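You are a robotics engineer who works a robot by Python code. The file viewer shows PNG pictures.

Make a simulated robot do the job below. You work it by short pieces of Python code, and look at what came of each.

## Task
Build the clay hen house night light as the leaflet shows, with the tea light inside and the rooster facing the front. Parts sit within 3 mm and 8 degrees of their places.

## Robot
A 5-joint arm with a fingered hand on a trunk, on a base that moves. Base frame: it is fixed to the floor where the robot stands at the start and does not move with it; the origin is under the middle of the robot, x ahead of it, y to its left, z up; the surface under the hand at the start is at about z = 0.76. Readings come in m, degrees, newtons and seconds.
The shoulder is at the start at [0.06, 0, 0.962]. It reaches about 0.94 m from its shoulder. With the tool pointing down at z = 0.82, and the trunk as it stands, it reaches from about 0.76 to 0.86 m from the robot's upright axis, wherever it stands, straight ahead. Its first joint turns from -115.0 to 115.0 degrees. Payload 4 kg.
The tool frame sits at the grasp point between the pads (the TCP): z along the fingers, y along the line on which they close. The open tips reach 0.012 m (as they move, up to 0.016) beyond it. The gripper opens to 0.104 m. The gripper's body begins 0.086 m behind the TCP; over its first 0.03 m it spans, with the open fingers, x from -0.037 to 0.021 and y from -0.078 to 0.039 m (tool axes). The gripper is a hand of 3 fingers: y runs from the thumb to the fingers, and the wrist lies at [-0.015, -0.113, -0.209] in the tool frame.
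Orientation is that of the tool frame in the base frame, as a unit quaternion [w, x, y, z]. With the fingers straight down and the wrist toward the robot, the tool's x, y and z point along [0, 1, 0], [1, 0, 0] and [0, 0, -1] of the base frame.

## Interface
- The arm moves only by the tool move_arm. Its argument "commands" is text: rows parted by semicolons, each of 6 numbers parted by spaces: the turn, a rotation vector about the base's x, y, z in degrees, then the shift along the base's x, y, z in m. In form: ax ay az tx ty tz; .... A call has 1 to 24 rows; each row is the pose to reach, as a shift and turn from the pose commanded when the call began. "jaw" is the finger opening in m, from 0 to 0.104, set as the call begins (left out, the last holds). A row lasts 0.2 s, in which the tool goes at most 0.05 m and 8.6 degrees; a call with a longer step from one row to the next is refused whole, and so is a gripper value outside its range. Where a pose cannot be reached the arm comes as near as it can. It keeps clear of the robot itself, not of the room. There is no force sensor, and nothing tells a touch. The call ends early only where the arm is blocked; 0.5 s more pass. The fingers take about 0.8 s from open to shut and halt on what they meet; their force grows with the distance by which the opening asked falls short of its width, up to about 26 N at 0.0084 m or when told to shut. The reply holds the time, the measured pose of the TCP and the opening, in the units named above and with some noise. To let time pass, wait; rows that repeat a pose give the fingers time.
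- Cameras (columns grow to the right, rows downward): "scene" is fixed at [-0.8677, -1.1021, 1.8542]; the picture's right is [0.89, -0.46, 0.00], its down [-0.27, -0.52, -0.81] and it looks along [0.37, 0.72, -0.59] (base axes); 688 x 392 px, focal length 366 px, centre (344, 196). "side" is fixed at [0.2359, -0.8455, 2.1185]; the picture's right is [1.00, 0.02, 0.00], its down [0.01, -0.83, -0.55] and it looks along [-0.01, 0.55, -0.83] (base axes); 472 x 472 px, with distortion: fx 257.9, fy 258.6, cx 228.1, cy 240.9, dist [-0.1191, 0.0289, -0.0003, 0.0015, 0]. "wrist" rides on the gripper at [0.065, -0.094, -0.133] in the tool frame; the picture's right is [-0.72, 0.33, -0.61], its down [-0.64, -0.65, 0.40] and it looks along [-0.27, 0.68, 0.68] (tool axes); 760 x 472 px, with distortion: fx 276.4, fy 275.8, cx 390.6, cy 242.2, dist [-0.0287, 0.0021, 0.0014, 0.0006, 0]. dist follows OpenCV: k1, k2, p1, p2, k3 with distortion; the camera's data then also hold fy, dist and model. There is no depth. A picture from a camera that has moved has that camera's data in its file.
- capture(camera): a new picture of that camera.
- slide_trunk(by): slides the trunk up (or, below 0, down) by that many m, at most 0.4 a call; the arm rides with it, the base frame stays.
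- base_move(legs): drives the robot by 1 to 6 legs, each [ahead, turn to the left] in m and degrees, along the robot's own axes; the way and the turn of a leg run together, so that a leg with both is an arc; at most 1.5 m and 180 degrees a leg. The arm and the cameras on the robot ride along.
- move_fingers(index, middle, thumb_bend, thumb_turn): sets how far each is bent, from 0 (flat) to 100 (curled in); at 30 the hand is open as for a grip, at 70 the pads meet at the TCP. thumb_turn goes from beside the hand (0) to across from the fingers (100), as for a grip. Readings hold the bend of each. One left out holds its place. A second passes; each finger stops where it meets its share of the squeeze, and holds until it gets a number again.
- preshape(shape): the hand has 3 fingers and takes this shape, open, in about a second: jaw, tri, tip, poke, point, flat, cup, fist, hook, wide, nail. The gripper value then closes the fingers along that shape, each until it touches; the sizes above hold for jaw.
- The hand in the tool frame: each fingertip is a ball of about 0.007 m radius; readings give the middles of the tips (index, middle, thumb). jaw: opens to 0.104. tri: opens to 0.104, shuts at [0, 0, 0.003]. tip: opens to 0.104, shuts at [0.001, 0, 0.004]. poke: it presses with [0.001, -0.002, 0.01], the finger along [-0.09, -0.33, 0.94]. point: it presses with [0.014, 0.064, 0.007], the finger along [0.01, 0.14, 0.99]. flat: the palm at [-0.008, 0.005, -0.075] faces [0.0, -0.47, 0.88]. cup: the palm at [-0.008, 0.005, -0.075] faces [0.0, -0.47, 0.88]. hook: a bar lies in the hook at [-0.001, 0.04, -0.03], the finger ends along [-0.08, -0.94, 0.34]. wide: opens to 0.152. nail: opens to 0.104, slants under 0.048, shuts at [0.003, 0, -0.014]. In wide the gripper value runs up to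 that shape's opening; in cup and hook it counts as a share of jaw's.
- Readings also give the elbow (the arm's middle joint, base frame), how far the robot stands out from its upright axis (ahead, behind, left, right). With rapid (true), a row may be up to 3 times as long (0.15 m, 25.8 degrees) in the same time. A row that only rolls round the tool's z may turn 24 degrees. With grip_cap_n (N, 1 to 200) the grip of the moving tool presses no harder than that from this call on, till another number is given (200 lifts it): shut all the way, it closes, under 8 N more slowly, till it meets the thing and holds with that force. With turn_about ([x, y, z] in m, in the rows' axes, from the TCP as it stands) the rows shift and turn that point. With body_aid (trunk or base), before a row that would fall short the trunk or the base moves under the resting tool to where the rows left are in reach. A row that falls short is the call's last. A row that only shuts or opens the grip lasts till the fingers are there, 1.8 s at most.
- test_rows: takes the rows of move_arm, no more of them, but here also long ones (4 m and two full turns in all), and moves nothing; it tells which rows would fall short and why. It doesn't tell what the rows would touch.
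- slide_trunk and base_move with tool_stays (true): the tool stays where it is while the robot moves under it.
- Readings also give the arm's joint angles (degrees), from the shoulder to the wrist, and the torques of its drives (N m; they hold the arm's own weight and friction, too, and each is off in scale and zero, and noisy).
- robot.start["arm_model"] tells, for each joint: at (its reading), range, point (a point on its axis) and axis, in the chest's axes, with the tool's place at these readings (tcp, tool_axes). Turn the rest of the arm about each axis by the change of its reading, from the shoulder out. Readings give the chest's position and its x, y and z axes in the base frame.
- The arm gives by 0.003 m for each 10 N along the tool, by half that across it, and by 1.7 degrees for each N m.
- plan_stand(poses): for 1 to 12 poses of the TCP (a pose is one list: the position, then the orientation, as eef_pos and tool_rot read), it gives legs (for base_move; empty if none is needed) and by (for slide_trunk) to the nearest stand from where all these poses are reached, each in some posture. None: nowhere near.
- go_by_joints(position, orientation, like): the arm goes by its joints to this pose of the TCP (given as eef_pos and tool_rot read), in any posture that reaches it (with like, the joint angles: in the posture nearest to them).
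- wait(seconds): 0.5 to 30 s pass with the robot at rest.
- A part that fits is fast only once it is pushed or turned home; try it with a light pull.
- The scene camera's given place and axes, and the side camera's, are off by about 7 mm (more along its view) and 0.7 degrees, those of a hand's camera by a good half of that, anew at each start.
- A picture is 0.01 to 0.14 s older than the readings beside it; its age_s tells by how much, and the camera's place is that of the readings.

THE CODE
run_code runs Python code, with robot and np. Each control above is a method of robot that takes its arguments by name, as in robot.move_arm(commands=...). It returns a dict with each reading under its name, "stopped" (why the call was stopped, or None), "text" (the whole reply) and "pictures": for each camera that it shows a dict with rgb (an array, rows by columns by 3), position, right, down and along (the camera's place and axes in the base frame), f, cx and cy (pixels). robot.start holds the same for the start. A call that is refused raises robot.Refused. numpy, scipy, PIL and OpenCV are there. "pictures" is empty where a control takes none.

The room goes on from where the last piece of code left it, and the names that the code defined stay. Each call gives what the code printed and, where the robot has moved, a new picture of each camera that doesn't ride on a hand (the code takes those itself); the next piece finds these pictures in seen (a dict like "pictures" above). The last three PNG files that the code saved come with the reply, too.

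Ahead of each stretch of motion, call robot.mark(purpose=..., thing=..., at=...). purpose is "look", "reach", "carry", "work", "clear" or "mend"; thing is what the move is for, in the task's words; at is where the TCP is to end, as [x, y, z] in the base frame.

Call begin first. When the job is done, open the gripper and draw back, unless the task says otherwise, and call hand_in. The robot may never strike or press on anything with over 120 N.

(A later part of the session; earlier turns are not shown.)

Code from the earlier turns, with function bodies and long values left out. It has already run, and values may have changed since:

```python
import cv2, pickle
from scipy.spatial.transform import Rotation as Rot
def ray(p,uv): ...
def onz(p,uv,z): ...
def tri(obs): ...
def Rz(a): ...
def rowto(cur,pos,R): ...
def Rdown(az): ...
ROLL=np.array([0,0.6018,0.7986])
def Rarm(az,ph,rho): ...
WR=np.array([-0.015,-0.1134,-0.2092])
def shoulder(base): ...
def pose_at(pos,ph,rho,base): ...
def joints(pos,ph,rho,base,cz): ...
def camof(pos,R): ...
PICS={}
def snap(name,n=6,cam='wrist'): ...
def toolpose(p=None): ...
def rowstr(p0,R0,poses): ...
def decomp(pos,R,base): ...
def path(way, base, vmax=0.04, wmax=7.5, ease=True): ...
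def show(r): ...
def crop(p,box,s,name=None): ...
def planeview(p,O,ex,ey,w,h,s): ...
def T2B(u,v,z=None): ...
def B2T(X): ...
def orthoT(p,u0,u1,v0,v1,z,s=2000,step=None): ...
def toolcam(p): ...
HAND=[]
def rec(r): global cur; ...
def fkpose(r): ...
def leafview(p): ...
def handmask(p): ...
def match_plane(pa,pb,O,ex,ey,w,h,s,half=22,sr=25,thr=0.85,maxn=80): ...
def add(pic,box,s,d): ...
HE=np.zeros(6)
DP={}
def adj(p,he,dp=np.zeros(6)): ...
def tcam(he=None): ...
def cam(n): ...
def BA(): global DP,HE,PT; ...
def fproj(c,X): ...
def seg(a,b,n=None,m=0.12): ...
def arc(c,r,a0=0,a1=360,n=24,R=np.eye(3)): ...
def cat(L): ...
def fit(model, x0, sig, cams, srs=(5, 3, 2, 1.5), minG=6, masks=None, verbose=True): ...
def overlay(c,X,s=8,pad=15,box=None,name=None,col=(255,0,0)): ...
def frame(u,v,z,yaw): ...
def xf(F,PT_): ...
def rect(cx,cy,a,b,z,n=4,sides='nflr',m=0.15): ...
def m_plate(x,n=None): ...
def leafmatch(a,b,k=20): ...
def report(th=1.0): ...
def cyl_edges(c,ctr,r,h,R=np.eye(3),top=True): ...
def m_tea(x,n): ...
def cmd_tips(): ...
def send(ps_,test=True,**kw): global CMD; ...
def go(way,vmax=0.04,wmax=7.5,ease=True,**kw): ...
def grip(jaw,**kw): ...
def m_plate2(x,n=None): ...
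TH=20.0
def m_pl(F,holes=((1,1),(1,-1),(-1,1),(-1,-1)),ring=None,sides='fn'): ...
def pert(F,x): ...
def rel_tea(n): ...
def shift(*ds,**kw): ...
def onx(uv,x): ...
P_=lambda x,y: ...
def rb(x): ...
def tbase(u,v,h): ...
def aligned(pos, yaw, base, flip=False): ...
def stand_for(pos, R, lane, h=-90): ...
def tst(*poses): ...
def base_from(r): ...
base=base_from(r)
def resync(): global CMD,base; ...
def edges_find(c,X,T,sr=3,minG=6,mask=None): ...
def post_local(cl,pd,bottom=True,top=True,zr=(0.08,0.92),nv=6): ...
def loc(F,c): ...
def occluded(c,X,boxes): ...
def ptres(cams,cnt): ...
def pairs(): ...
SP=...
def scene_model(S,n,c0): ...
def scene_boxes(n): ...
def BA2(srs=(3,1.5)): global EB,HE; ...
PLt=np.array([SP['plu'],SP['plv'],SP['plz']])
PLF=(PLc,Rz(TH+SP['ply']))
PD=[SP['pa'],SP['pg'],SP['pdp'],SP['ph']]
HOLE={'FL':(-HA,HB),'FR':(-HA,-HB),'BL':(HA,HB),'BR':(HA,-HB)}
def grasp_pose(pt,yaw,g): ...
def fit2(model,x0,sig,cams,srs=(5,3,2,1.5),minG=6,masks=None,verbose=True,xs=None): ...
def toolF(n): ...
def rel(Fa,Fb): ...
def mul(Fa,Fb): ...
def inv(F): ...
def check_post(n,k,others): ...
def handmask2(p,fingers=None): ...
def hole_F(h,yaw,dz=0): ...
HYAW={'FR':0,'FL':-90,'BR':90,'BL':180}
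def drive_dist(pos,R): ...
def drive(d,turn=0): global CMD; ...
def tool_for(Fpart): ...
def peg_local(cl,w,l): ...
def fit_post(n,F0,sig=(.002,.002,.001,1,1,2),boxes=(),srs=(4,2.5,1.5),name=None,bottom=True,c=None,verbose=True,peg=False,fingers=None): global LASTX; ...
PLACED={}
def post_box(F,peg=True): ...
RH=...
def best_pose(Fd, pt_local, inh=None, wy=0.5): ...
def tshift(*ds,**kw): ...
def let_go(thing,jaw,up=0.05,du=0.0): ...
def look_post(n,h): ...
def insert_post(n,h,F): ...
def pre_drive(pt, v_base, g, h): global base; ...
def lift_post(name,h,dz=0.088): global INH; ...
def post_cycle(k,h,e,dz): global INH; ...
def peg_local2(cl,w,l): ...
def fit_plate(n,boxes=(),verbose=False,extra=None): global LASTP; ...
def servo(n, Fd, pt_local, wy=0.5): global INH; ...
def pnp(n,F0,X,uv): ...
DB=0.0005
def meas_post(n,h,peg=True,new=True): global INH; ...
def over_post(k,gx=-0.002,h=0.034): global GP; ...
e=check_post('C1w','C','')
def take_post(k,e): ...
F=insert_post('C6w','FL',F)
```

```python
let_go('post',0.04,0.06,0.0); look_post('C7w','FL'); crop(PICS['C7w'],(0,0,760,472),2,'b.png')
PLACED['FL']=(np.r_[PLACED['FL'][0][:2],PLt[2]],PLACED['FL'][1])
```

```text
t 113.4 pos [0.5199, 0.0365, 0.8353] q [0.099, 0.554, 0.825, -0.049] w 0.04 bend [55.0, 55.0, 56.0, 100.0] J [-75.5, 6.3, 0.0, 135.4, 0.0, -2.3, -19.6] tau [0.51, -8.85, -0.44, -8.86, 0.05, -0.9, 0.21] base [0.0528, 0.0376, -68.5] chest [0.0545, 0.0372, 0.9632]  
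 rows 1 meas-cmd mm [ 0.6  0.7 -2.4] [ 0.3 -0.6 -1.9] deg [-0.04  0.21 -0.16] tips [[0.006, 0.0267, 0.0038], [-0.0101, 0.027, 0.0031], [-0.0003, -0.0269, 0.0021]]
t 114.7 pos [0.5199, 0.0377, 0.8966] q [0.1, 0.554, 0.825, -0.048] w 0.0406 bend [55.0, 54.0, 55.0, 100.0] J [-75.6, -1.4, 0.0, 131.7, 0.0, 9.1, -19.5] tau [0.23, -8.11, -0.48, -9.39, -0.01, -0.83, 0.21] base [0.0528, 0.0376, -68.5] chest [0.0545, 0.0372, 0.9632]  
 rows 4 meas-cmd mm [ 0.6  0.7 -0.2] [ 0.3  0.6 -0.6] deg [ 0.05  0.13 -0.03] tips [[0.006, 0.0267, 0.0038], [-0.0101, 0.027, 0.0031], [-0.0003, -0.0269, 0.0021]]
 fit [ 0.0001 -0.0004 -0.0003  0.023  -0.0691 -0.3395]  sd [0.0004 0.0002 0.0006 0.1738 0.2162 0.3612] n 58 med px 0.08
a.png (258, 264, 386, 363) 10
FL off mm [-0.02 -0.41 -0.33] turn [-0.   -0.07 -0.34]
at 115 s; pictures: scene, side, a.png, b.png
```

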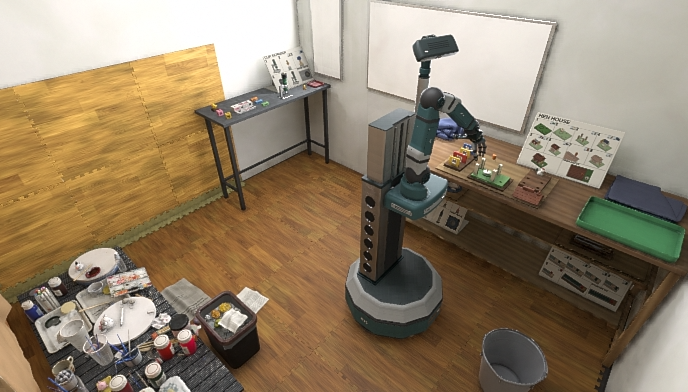

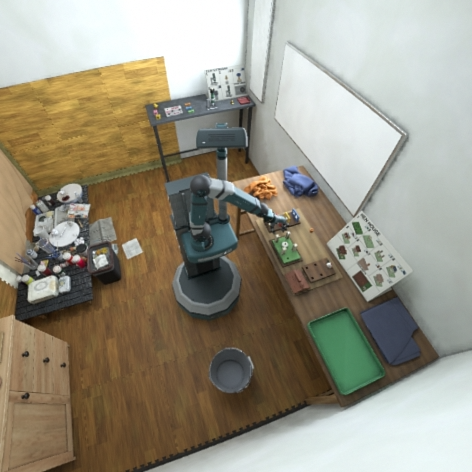

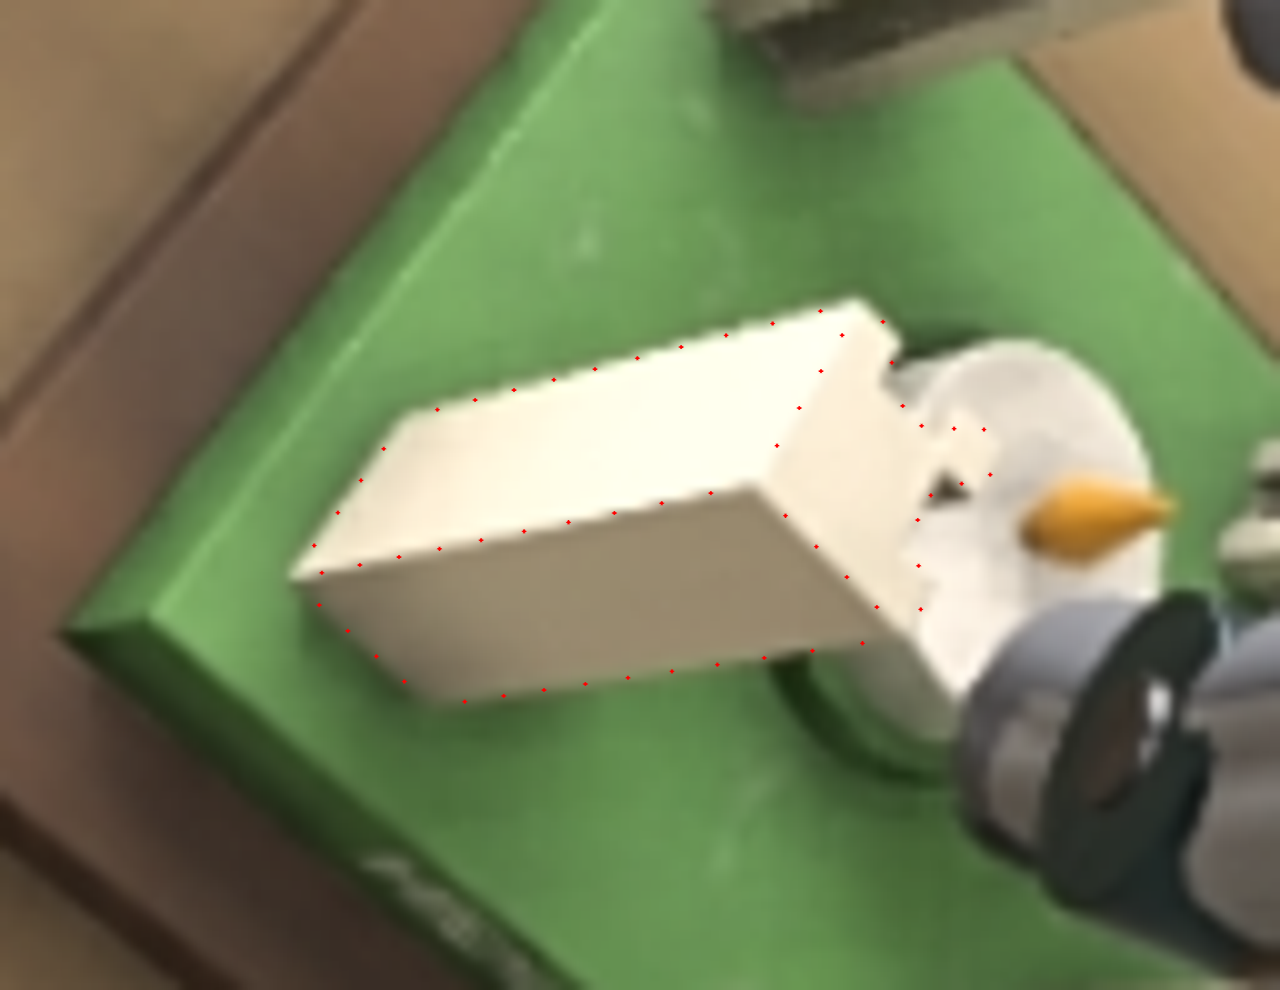

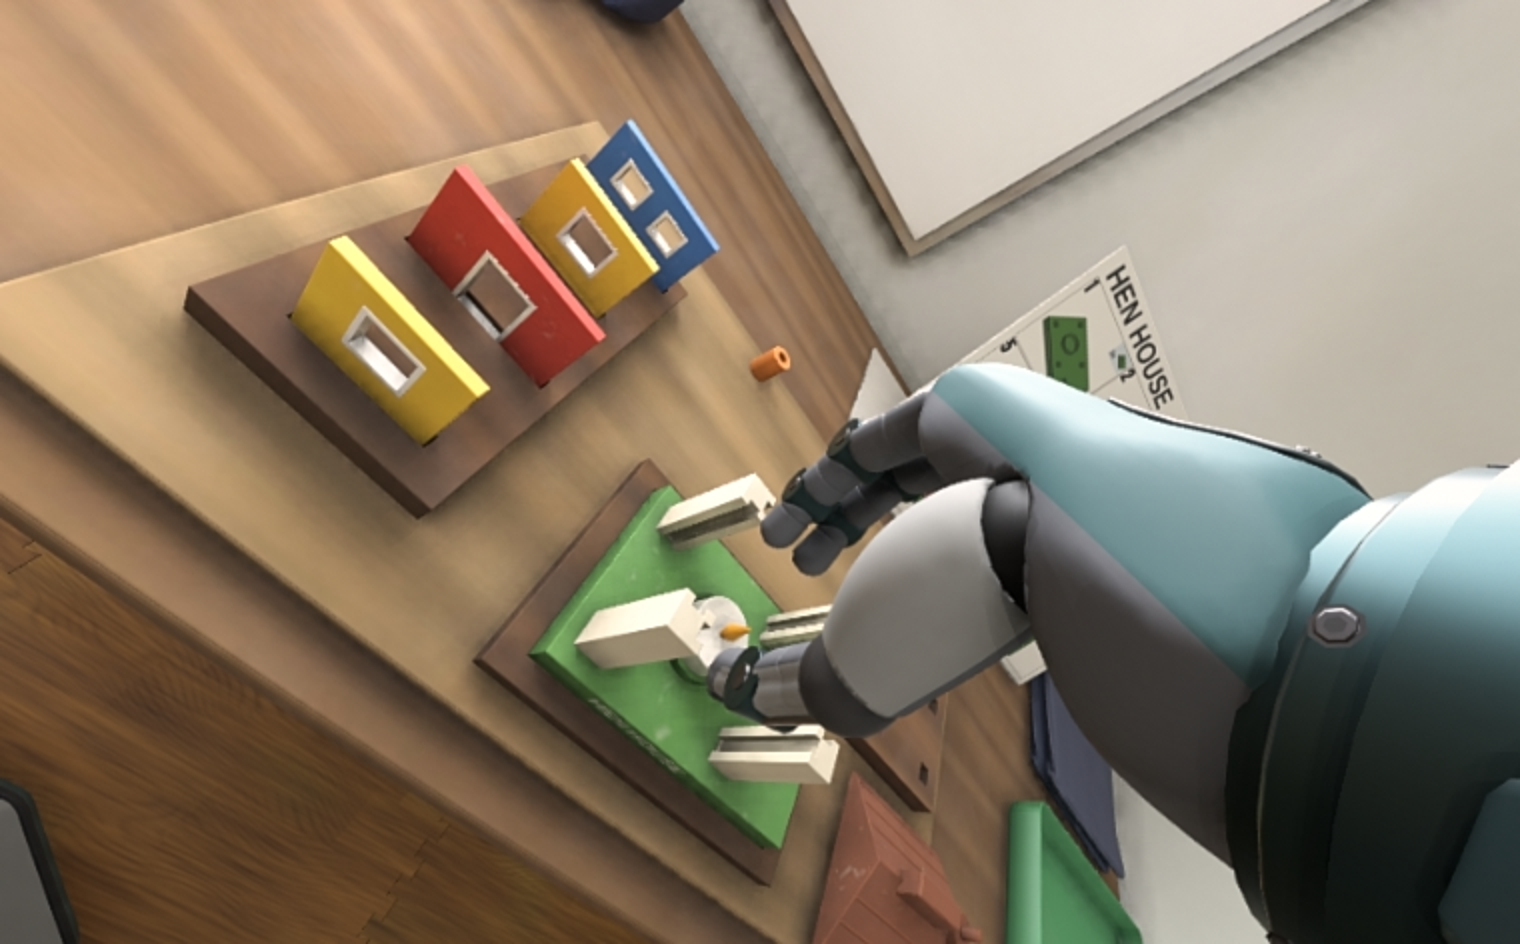

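```python
for n in ('D4w','C4w','T5','T8'): 
    if n in('D4w',): 
        P_=PLACED; PLACED={}; fit_plate(n); PLACED=P_
c=cam('C7w')
pts={'y1_tl_near':(331,240),'y1_tl_far':(346,236),'y1_tr_near':(478,397),'y1_tr_far':(490,388),'r_tl_near':(455,170),'r_tr_far':(606,337),'y2_tl':(572,161),'y2_tr_far':(659,268),'b_tl':(629,121),'b_tr_far':(720,248)}
for k,(x,y) in pts.items(): print(k,B2T(onz(c,(x/2-.5,y/2-.5),0.8315)[0]))
for k,(a_,b_) in {'r_tr_far':((606,337),(293,255)),'y2_tr_far':((659,268),(365,102)),'b_tr_far':((720,248),(477,41))}.items():
    X,r_=tri([(c,(a_[0]/2-.5,a_[1]/2-.5)),(cam('T5'),(b_[0]/2-.5,b_[1]/2-.5))]); print(k,B2T(X),r_)
crop(PICS['C7w'],(130,50,370,240),6,'a.png')
```

```text
y1_tl_near [0.5171 0.0197 0.8315]
y1_tl_far [0.5221 0.0194 0.8315]
y1_tr_near [ 0.5164 -0.0409  0.8315]
y1_tr_far [ 0.5225 -0.0407  0.8315]
r_tl_near [0.5779 0.029  0.8315]
r_tr_far [ 0.5843 -0.051   0.8315]
y2_tl [0.6416 0.0193 0.8315]
y2_tr_far [ 0.647  -0.0403  0.8315]
b_tl [0.7059 0.0296 0.8315]
b_tr_far [ 0.7101 -0.0504  0.8315]
r_tr_far [ 0.5842 -0.0507  0.8325] [array([ 0.33, -0.67]), array([0.23, 1.49])]
y2_tr_far [ 0.647  -0.0402  0.8322] [array([ 0.34, -0.38]), array([-0.13,  0.98])]
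b_tr_far [ 0.7088 -0.0504  0.8326] [array([ 0.24, -0.18]), array([-0.19,  0.49])]
at 115 s; pictures: a.png
```

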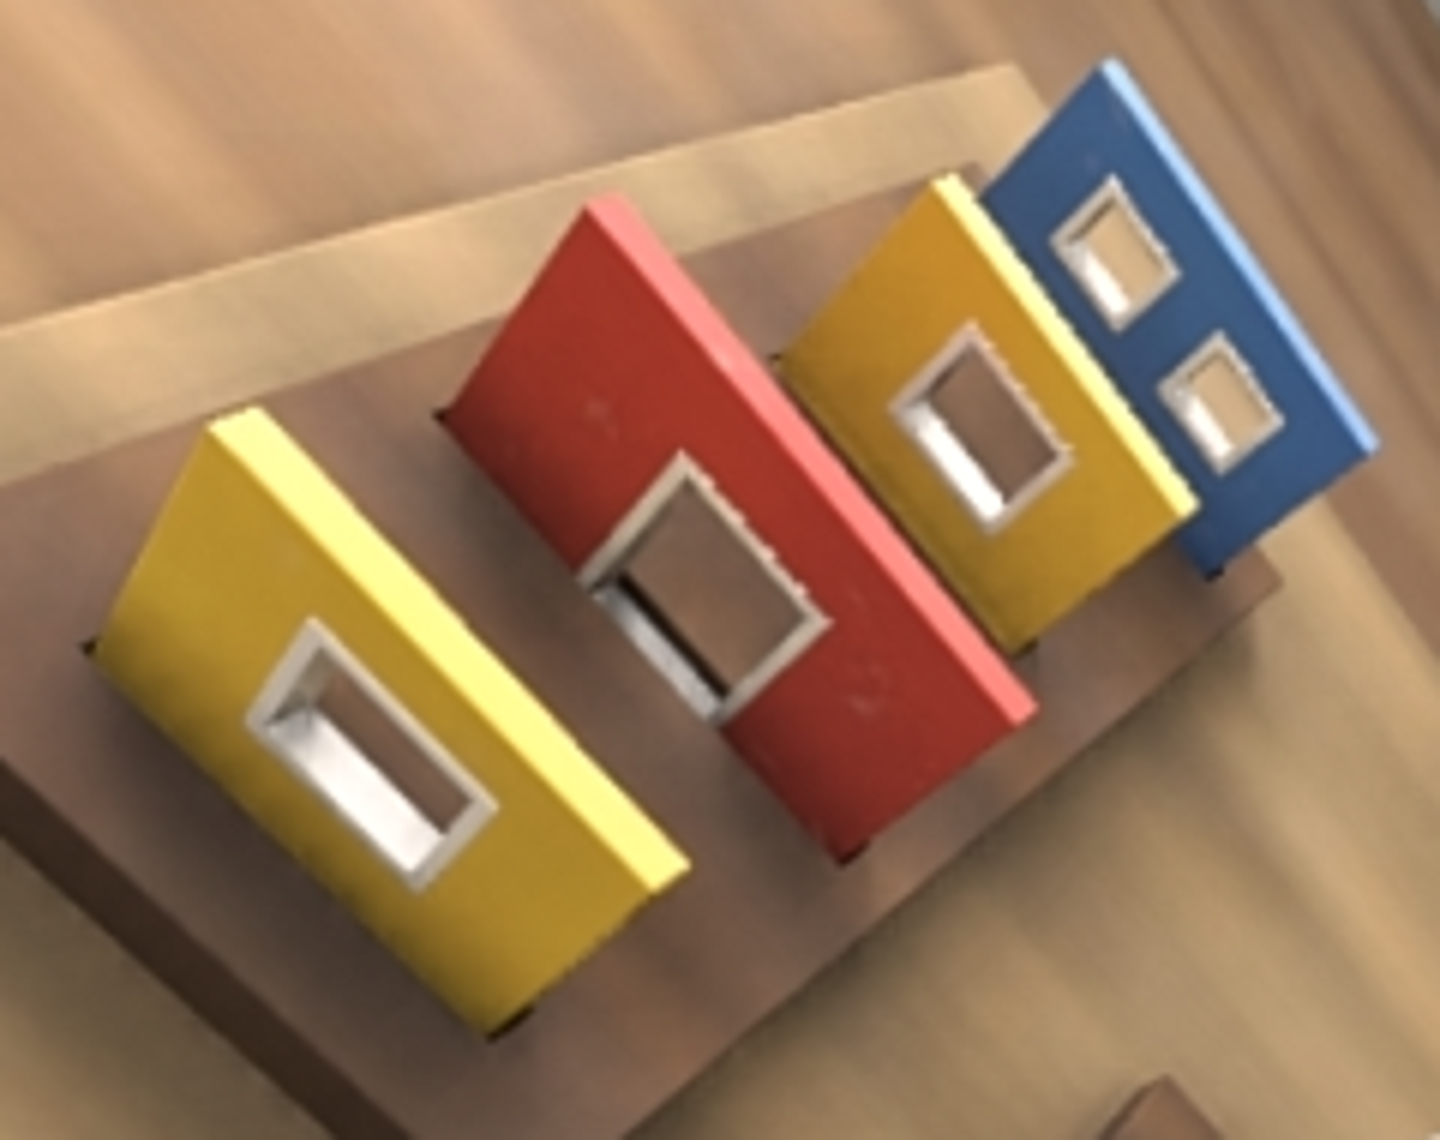

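```python
WALL={'y1':dict(u=.5195,v=-.0105,w=.03,win=[(0,.012,-.012,-.034)]),'r':dict(u=.5815,v=-.0105,w=.04,win=[(0,.014,-.012,-.06)]),
      'y2':dict(u=.6435,v=-.0105,w=.03,win=[(0,.012,-.012,-.034)]),'b':dict(u=.7055,v=-.0105,w=.04,win=[(.016,.009,-.012,-.03),(-.016,.009,-.012,-.03)])}
WT=.003; WZ=.8322; WH=.060
def onu(c,uv,u):
    d=B2T(ray(c,uv)); o=B2T(c['position']); return o+d*((u-o[0])/d[:,0])[:,None]
c=cam('C7w'); q=lambda L:[(130+x/6-.5,50+y/6-.5) for x,y in L]
for k,L in (('y1',[(313,617),(498,805),(418,890),(244,719),(488,1036)]),('r',[(682,450),(832,621),(717,725),(578,579)]),('y2',[(973,322),(1075,458),(995,534),(889,407)]),('b',[(1113,175),(1181,272),(1120,332),(1049,241),(1221,332),(1284,421),(1221,475),(1157,388)])):
    print(k,((onu(c,q(L),WALL[k]['u']-.0033)-[0,-.0105,WZ])[:,1:]*1000).round(1).tolist())
```

```text
y1 [[12.7, -11.1], [-12.9, -10.8], [-12.9, -36.6], [12.8, -36.6], [-30.5, -50.7]]
r [[14.0, -15.8], [-14.2, -15.0], [-13.8, -49.7], [13.4, -51.1]]
y2 [[12.4, -10.3], [-12.7, -10.5], [-13.3, -34.9], [12.5, -35.9]]
b [[25.9, -11.0], [6.1, -11.0], [5.7, -30.5], [25.8, -31.5], [-6.3, -11.3], [-25.8, -11.2], [-26.3, -31.0], [-6.3, -31.2]]
at 115 s; pictures: none, as the robot has not moved
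```

```python
import time
print(WR,ROLL,HE,SP,PD,DB,RH,HOLE,HYAW)
from PIL import Image
snap('E0w',4); snap('E0s',4,'side'); snap('E0c',4,'scene')
Image.fromarray(PICS['E0w']['rgb']).resize((1520,944),Image.LANCZOS).save('a.png')
Image.fromarray(PICS['E0s']['rgb']).resize((1180,1180),Image.LANCZOS).save('b.png')
Image.fromarray(PICS['E0c']['rgb']).resize((1376,784),Image.LANCZOS).save('c.png')
```

```text
[-0.015  -0.1134 -0.2092] [0.     0.6018 0.7986] [ 3.0501 -1.9899 -3.8676 -0.0354  0.2879  0.4707] {'plu': np.float64(0.539055386279056), 'plv': np.float64(-0.19347570931781083), 'plz': np.float64(0.7896185837477927), 'ply': np.float64(0.019677990584035143), 'ha': np.float64(0.036081556270892025), 'hb': np.float64(0.045992996789040216), 'hs': np.float64(0.006666670629703559), 'pw': np.float64(0.05479605968678266), 'pl': np.float64(0.06265143314982208), 'pr': np.float64(0.10669339180227139), 'rz': np.float64(0.785108702447755), 'pa': np.float64(0.008843333228960987), 'pg': np.float64(0.0038942164467328047), 'pdp': np.float64(0.00395562691532174), 'ph': np.float64(0.061448379063629814), 'ru': np.float64(0.585), 'rv': np.float64(-0.3517), 'eb': np.float64(0.3933710749657791), 'Au': np.float64(0.5994809389808731), 'Av': np.float64(-0.3707075107965009), 'Ay': np.float64(0.29573341612306814), 'Bu': np.float64(0.5995029166605985), 'Bv': np.float64(-0.44079335275540926), 'By': np.float64(0.17158894696065538), 'Cu': np.float64(0.6595254247779194), 'Cv': np.float64(-0.3707139896668639), 'Cy': np.float64(0.046117417266944606), 'Du': np.float64(0.6595807559181032), 'Dv': np.float64(-0.44070601316714847), 'Dy': np.float64(-0.07419690777777642)} [np.float64(0.008843333228960987), np.float64(0.0038942164467328047), np.float64(0.00395562691532174), np.float64(0.061448379063629814)] 0.0005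 [-0.0199 -0.0851  0.0058] {'FL': (-0.036, 0.046), 'FR': (-0.036, -0.046), 'BL': (0.036, 0.046), 'BR': (0.036, -0.046)} {'FR': 0, 'FL': -90, 'BR': 90, 'BL': 180}
at 115 s; pictures: a.png, b.png, c.png
```

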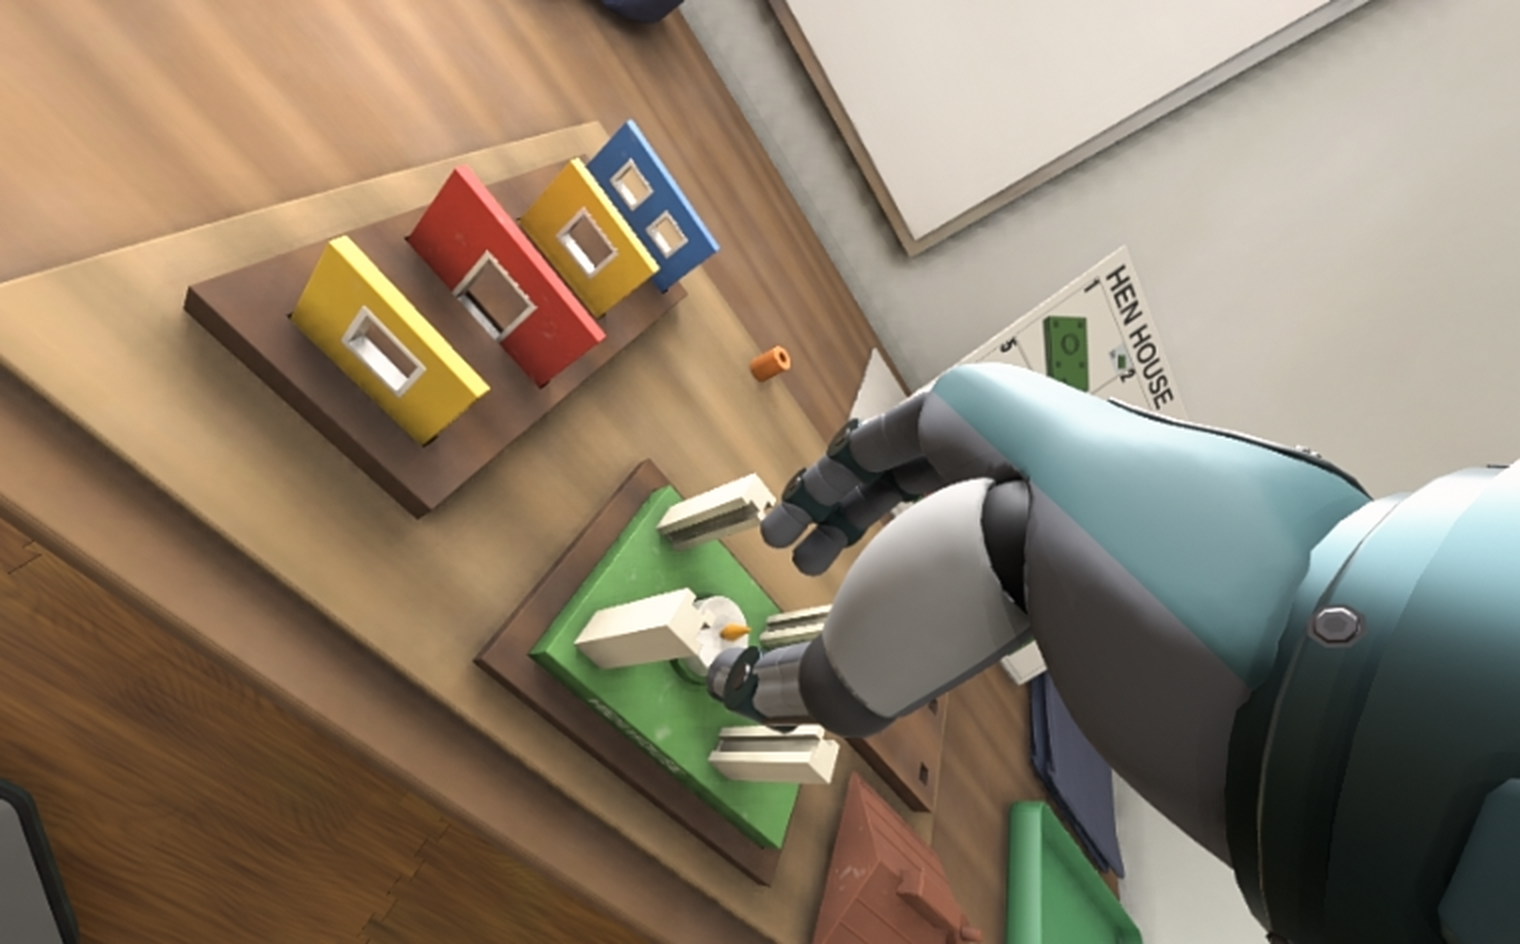

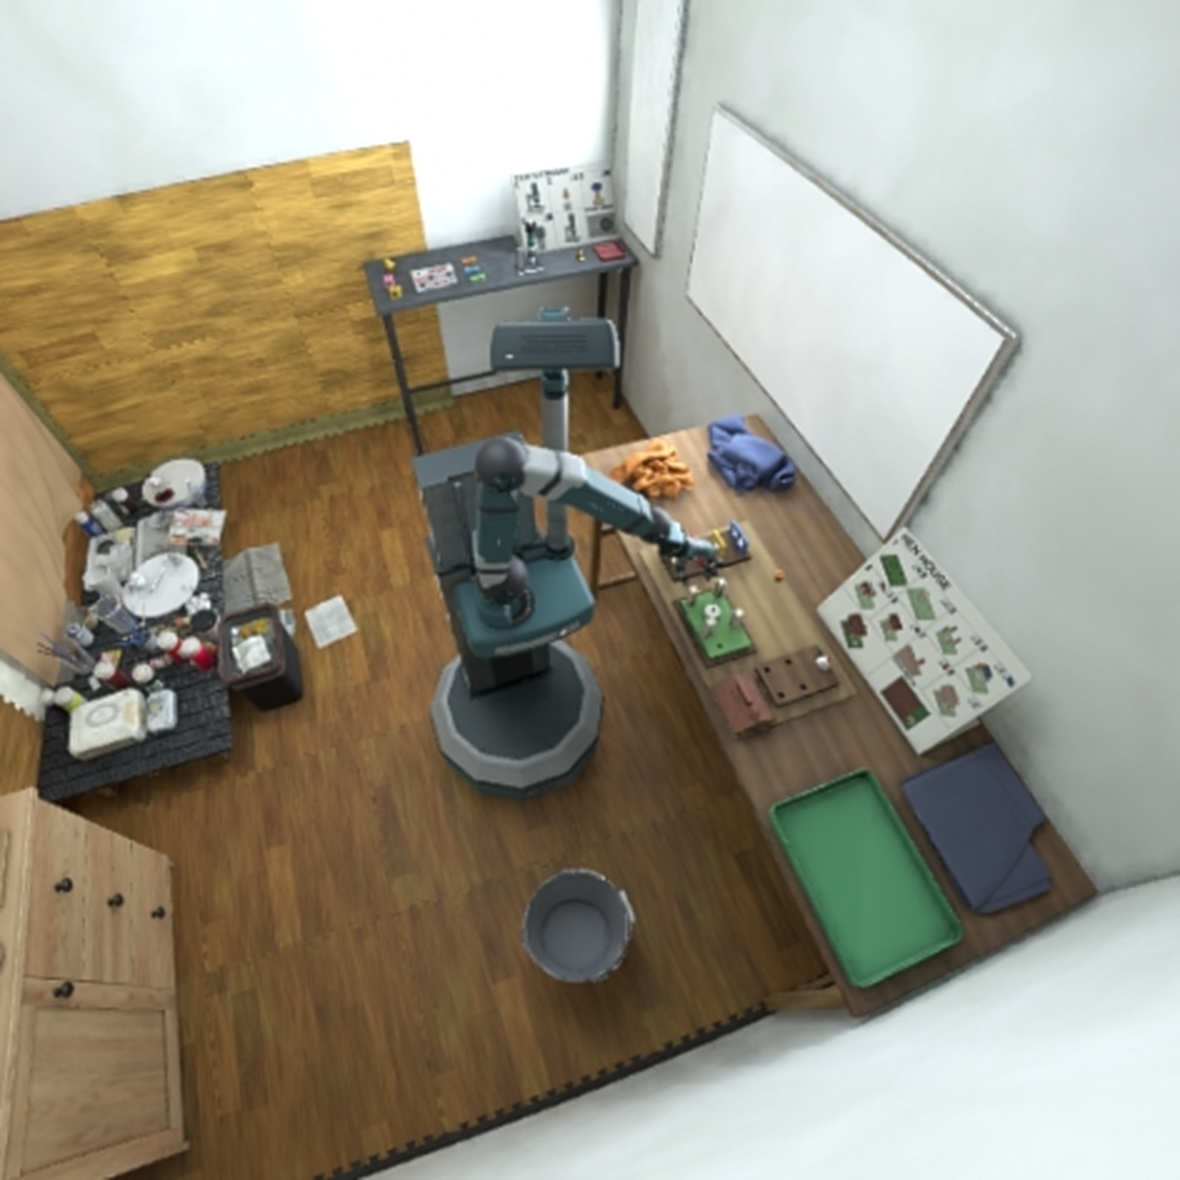

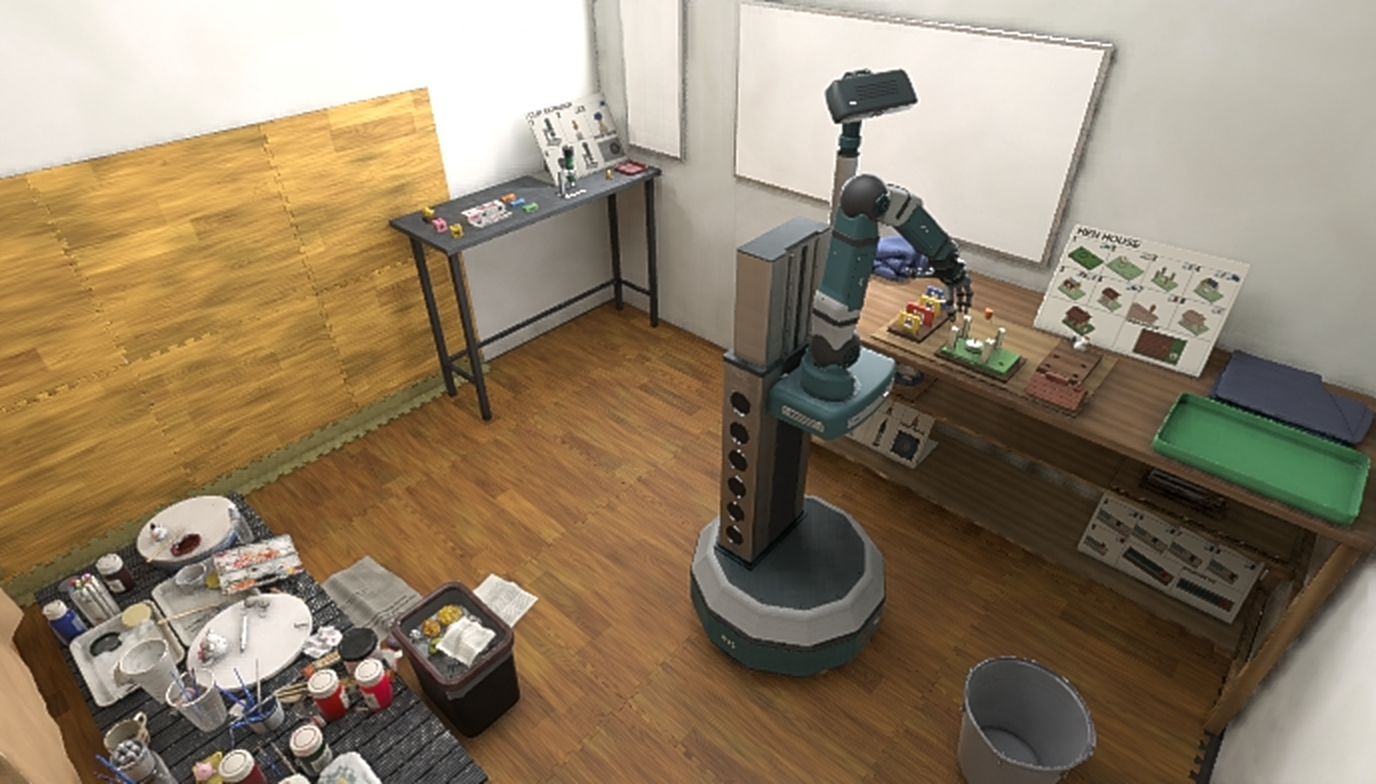

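```python
fit_plate('E0w',verbose=True)
WIN={'y':[(0,0.0128,-0.0108,-0.0363,'tblr')],'r':[(0,0.014,-0.0154,-0.056,'tlr')],'b':[(0.016,0.010,-0.011,-0.031,'tblr'),(-0.016,0.010,-0.011,-0.031,'tblr')]}
WW={'y':0.030,'r':0.040,'b':0.040}
WFR=0.0005
def wall_local(cl,k,zmin=-0.046,bottom=False,win=True,w=None,t=None,H=None,wins=None,fr=None):
    w=w or WW[k]; t=t or WT; H=H or WH; fr=WFR if fr is None else fr; L=[]
    sx=1 if cl[0]>0 else -1
    L+=[seg((sx*t,-w,0),(sx*t,w,0),14,.05),seg((-sx*t,-w,0),(-sx*t,w,0),14,.05)]
    for sy in(1,-1):
        L.append(seg((-t,sy*w,0),(t,sy*w,0),1,.5))
        zz=-H if bottom else zmin
        L.append(seg((sx*t,sy*w,0),(sx*t,sy*w,zz),10,.06))
        if sy*cl[1]>w+0.003: L.append(seg((-sx*t,sy*w,0),(-sx*t,sy*w,zz),10,.06))
        if bottom and sy*cl[1]>w+0.003: L.append(seg((-t,sy*w,-H),(t,sy*w,-H),1,.5))
    if bottom:
        if k=='r': L+=[seg((sx*t,-w,-H),(sx*t,-.016,-H),5,.08),seg((sx*t,w,-H),(sx*t,.016,-H),5,.08)]
        else: L.append(seg((sx*t,-w,-H),(sx*t,w,-H),14,.05))
    if win:
        for cy,a,z0,z1,sd in (wins or WIN[k]):
            x=sx*(t+fr); z1=z1 if bottom else max(z1,zmin+0.002)
            if 't' in sd: L.append(seg((x,cy-a,z0),(x,cy+a,z0),5,.12))
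            if 'b' in sd: L.append(seg((x,cy-a,z1),(x,cy+a,z1),5,.12))
            L+=[seg((x,cy+a,z0),(x,cy+a,z1),5,.12),seg((x,cy-a,z0),(x,cy-a,z1),5,.12)]
    return cat(L)
def wall_box(F,k,m=0.0): return (F,(-WT-m,-WW[k]-m,-WH),(WT+m,WW[k]+m,m))
WF={n:frame(W['u'],W['v'],WZ,0) for n,W in WALL.items()}
c=cam('E0w'); Xs=[]
for n,F in WF.items():
    X,T=xf(F,wall_local(loc(F,c),n[0])); keep=~occluded(c,X,[wall_box(G,m[0],.001) for m,G in WF.items() if m!=n]); Xs.append(X[keep])
overlay(c,np.vstack(Xs),name='a.png',s=7,pad=12);
for n in PICS:
    if n in DP and n[0] in 'ABCE':
        c=cam(n); uv=fproj(c,np.array([WF['y1'][0],WF['b'][0]])); print(n,B2T(c['position']).round(3),uv.round().ravel())
```

```text
fit [ 0.1902  0.1128 -1.459  -0.1394 -0.161  -0.0313]  sd [0.155  0.1214 0.1716 0.0653 0.0705 0.0393] n 195 med px 0.17
a.png (135, 47, 370, 230) 6
A4w [ 0.669 -0.249  0.969] [470. 340. 433. 617.]
A5wa [ 0.669 -0.248  0.961] [477. 339. 443. 625.]
A5wb [ 0.669 -0.248  0.955] [484. 339. 454. 631.]
A6w [ 0.651 -0.237  1.032] [438. 357. 306. 553.]
B4w [ 0.41  -0.126  0.958] [  26. -126.  300.  -70.]
B5wa [ 0.409 -0.125  0.953] [  30. -135.  303.  -73.]
B6w [ 0.409 -0.126  0.957] [  29. -128.  301.  -72.]
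B7w [ 0.41  -0.128  0.957] [  45. -137.  315.  -74.]
B8w [ 0.408 -0.127  0.958] [  56. -128.  316.  -71.]
B9w [ 0.408 -0.127  0.958] [  97. -129.  342.  -65.]
B10w [ 0.408 -0.127  0.956] [  96. -134.  344.  -65.]
B11w [ 0.409 -0.127  0.958] [  95. -130.  342.  -65.]
B12w [ 0.408 -0.125  0.958] [  46. -122.  310.  -69.]
B13w [ 0.409 -0.126  0.956] [  43. -128.  310.  -71.]
B14w [ 0.41  -0.126  0.958] [  37. -127.  308.  -71.]
B15w [ 0.41  -0.127  0.982] [ 32. -72. 290. -49.]
B16w [ 0.409 -0.069  0.982] [155.  65. 330.  20.]
B17w [ 0.439 -0.119  0.971] [-393.   42.   82.  -90.]
B18w [ 0.438 -0.119  0.966] [-431.   13.   82. -100.]
B19w [ 0.439 -0.119  0.957] [-533.  -42.   82. -117.]
B20w [ 0.438 -0.118  1.012] [-232.  151.   80.  -26.]
C4w [ 0.4   -0.052  0.965] [230. 119. 364.  65.]
C5w [ 0.398 -0.051  0.964] [235. 118. 366.  66.]
C6wa [ 0.397 -0.05   0.959] [241. 113. 369.  63.]
C6wb [ 0.397 -0.051  0.95 ] [247. 103. 375.  57.]
C7w [ 0.396 -0.05   1.011] [207. 159. 337.  93.]
E0w [ 0.396 -0.05   1.011] [207. 159. 337.  93.]
at 115 s; pictures: a.png
```

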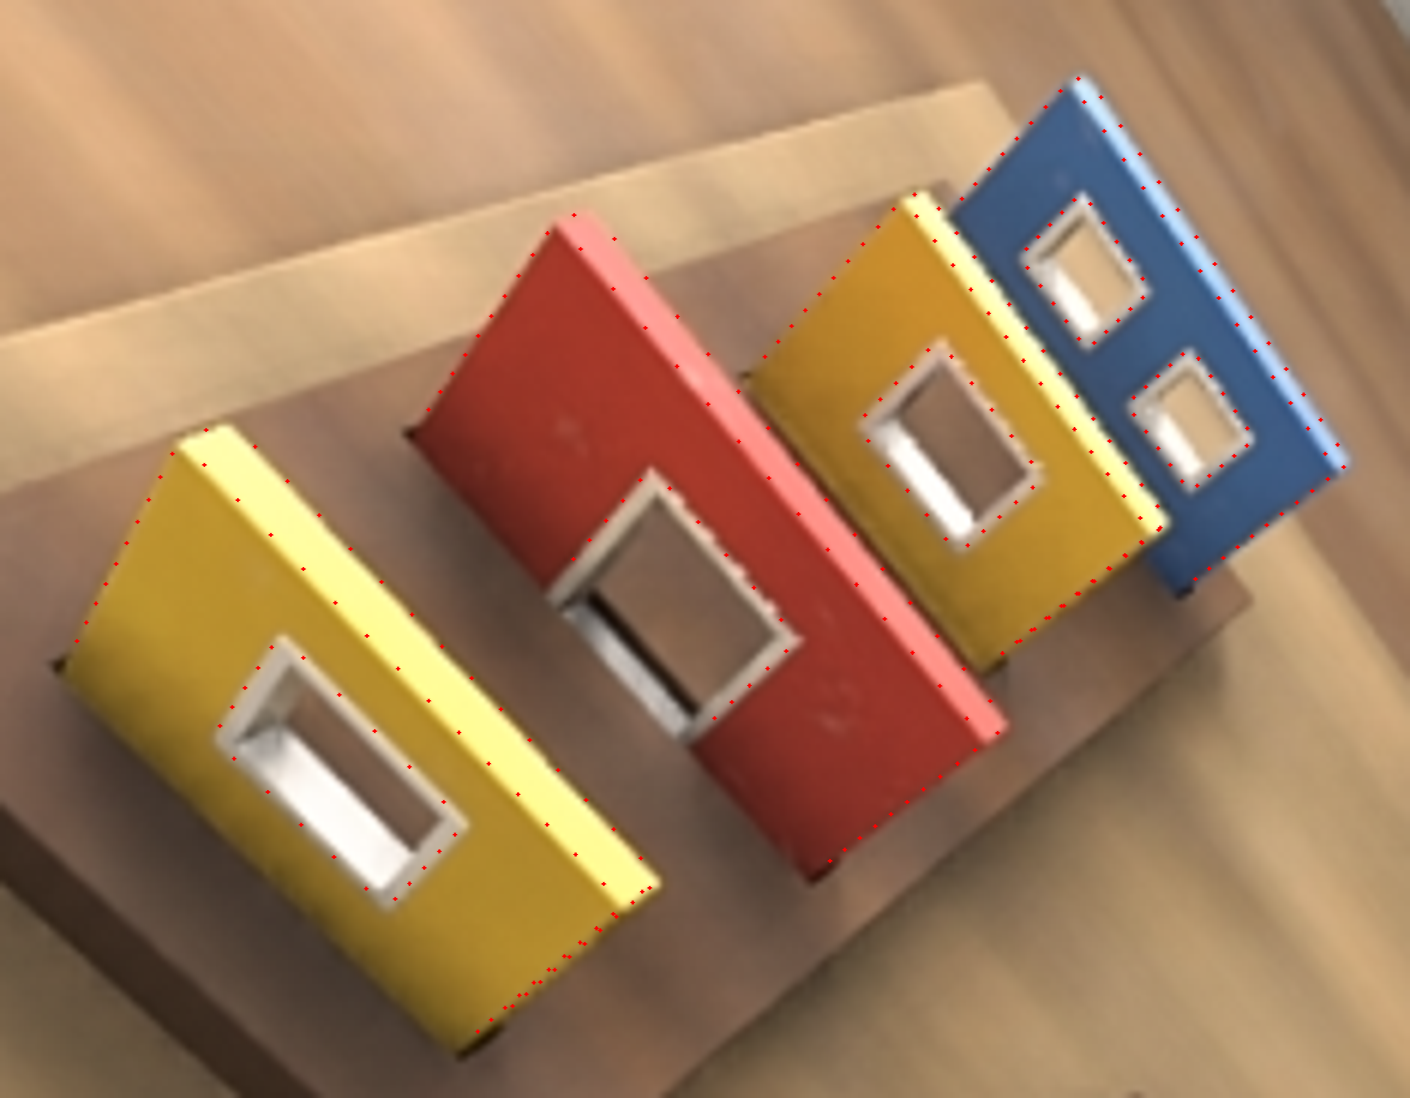

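```python
views=['E0w','C4w','C6wb','B16w','B20w','A6w','A4w']
cams={n:cam(n) for n in views}; masks={n:handmask2(PICS[n],True) for n in views}
for n,F0 in list(WF.items()):
    k=n[0]; keep={}
    def mk(x,vn):
        F=pert(F0,np.r_[x[:3]/1000,x[3:6]]); cl=loc(F0,cams[vn])
        wins=[(cy,a+x[8]/1000,z0+x[9]/1000,z1+x[10]/1000,sd) for cy,a,z0,z1,sd in WIN[k]]
        return xf(F,wall_local(cl,k,w=WW[k]+x[6]/1000,t=WT+x[7]/1000,wins=wins))
    for vn in views:
        keep[vn]=~occluded(cams[vn],mk(np.zeros(11),vn)[0],[wall_box(G,m[0],.001) for m,G in WF.items() if m!=n]+[post_box(G) for G in PLACED.values()])
    def mod(x,vn):
        X,T=mk(x,vn); return X[keep[vn]],T[keep[vn]]
    x=fit2(mod,np.zeros(11),[1,1,1,1,1,1,.5,.3,.5,1,1],cams,(3,2,1.5),8,masks,True)
    print(n,B2T(F0[0]+x[:3]/1000).round(4),B2T(x[3:6]).round(2),x[6:].round(2))
```

```text
fit [-0.2443 -0.7911  0.3627  0.5509 -0.6319  0.2986  0.1284 -0.0384  0.1313  0.7128  1.6633]  sd [0.0892 0.0775 0.1237 0.2144 0.2232 0.1311 0.0413 0.0274 0.0398 0.1202 0.2576] n 328 med px 0.25
y1 [ 0.519  -0.0112  0.8326] [ 0.3  -0.78  0.3 ] [ 0.13 -0.04  0.13  0.71  1.66]
 fit [-0.2668 -0.74    0.4852  0.0375 -0.2991  0.0606  0.1415  0.0229 -0.0489  0.1255  0.    ]  sd [0.0662 0.0591 0.0602 0.0995 0.1446 0.0714 0.0431 0.0398 0.0497 0.0981 1.    ] n 395 med px 0.26
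r [ 0.581  -0.0111  0.8327] [-0.07 -0.29  0.06] [ 0.14  0.02 -0.05  0.13  0.  ]
 fit [-0.4188 -0.9446  0.457   0.396   0.0297  0.7554 -0.1348  0.1706  0.0736 -1.5536  2.0865]  sd [0.0921 0.0806 0.0754 0.1327 0.1836 0.1823 0.0398 0.0417 0.0499 0.0907 0.1407] n 399 med px 0.18
y2 [ 0.6428 -0.0112  0.8327] [ 0.38 -0.11  0.76] [-0.13  0.17  0.07 -1.55  2.09]
 fit [-1.0559 -1.0806  0.8939 -0.264  -0.0186 -0.5791  0.1204 -0.0424 -0.0326 -0.1858  0.0164]  sd [0.2471 0.1402 0.1343 0.2302 0.4557 0.2707 0.0508 0.0843 0.0422 0.0921 0.2006] n 352 med px 0.16
b [ 0.7041 -0.0112  0.8331] [-0.25  0.07 -0.58] [ 0.12 -0.04 -0.03 -0.19  0.02]
at 115 s; pictures: none, as the robot has not moved
```

```python
for n,u in (('y1',0.519),('r',0.581),('y2',0.643),('b',0.7048)): WF[n]=frame(u,-0.0112,0.8327,0)
rows=[]
for vn in ['E0w','C4w','C6wb','B20w']:
    c=cam(vn); r=[]
    for n,F in WF.items():
        im=planeview(c,F[0]+F[1]@[-0.003,0.045,0.005],-F[1][:,1],-F[1][:,2],0.09,0.06,4000).copy()
        for z in range(0,60,10): cv2.line(im,(0,int((5+z)*4)),(12,int((5+z)*4)),(0,255,0),1)
        r.append(im)
    rows.append(np.hstack(r))
Image.fromarray(np.vstack(rows)).save('a.png')
```

```text
at 115 s; pictures: a.png
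```

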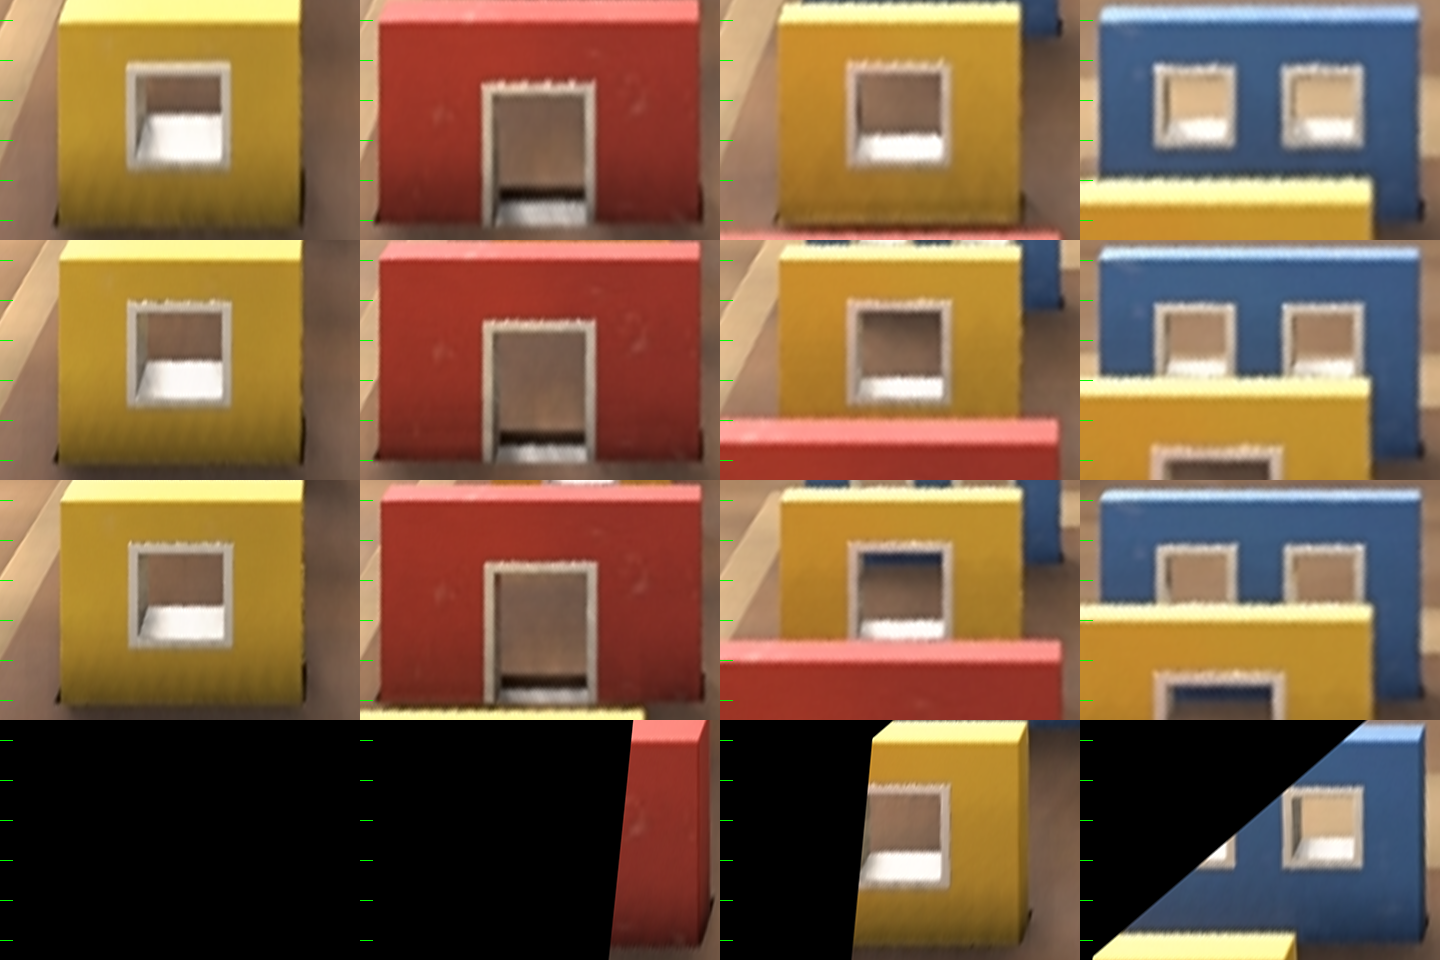

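```python
WIN['y']=[(0,0.0129,-0.0105,-0.0365,'tblr')]
A=[(w,*np.ravel(f)) for s,w,b,f in HAND if s=='jaw']; A=np.array(A)
for lo,hi in((0,.012),(.012,.02),(.02,.034),(.034,.045),(.045,.11)):
    m=(A[:,0]>=lo)&(A[:,0]<hi)
    if m.any(): print(lo,hi,m.sum(),(A[m].mean(0)*1000).round(1))
def grasp_pose2(pt,yaw,g,dph=0):
    pos=np.array(pt,float)
    for i in range(4):
        ph,rho=aligned(pos,yaw,base); ph+=dph; R=pose_at(pos,ph,rho,base)[0]; pos=pt-R@g
    return pos,ph,rho,R
pt=WF['b'][0]+[0,0,-0.0075]; g=np.array([-0.002,-0.001,0.0033])
pos,ph,rho,R=grasp_pose2(pt,TH,g,0); print(B2T(pos),ph,rho,B2T(R.T).round(3),joints(pos,ph,rho,base,0.963))
pos,ph,rho,R=grasp_pose2(pt,TH,g,-2); print(B2T(pos),ph,rho,B2T(R.T).round(3),joints(pos,ph,rho,base,0.963))
print(tst((pos+[0,0,0.05],R),(pos,R)))
WPL={'left':((0,0.046),90),'right':((0,-0.046),-90),'back':((0.036,0),0),'front':((-0.036,0),0)}
for h,F in PLACED.items():
    G=rel(PLF,F); print(h,(G[0]*1000).round(2),((G[0]+G[1][:,2]*PD[3])*1000).round(2),Rot.from_matrix(G[1]@Rz(-HYAW[h])).as_rotvec(degrees=True).round(2))
```

```text
0 0.012 17 [ 10.1   5.2   9.5   4.  -11.1  11.2   4.   -1.6 -15.5   2.9]
0.012 0.02 25 [ 13.3   6.4  12.4   3.4 -11.   12.2   3.7   0.3 -15.2   3.3]
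0.02 0.034 4 [ 28.6   6.8  20.9   3.1 -11.   19.    3.3   0.6 -26.1   3. ]
0.034 0.045 22 [ 40.6   5.8  27.    3.9 -11.1  27.3   3.8  -0.4 -28.5   2.8]
0.045 0.11 4 [ 61.9   5.9  37.6   4.2 -11.   37.7   3.8   0.  -38.2   3.1]
[ 0.7058 -0.0093  0.8285] 52.98267157693298 2.032361214729657 [[ 0.     1.     0.021]
 [ 1.    -0.    -0.   ]
 [-0.     0.021 -1.   ]] [-90.2641  34.3348  92.8851  15.7628   2.0324]
[ 0.7057 -0.0093  0.8286] 50.982671576915166 2.0323612164425477 [[-0.001  1.     0.022]
 [ 0.999 -0.     0.035]
 [ 0.035  0.022 -0.999]] [-90.2641  33.6414  94.8525  12.4888   2.0324]
every row is in reach
BR [ 35.72 -46.     0.  ] [ 35.88 -46.1   61.45] [ 0.09  0.15 -0.52]
BL [36.1 45.8  0. ] [36.12 46.12 61.45] [-0.29  0.02  0.73]
FR [-36.01 -46.57   0.  ] [-36.04 -46.65  61.45] [ 0.08 -0.03 -0.22]
FL [-36.02  45.59   0.  ] [-36.1   45.59  61.45] [-0.   -0.07 -0.34]
at 115 s; pictures: scene, side
```

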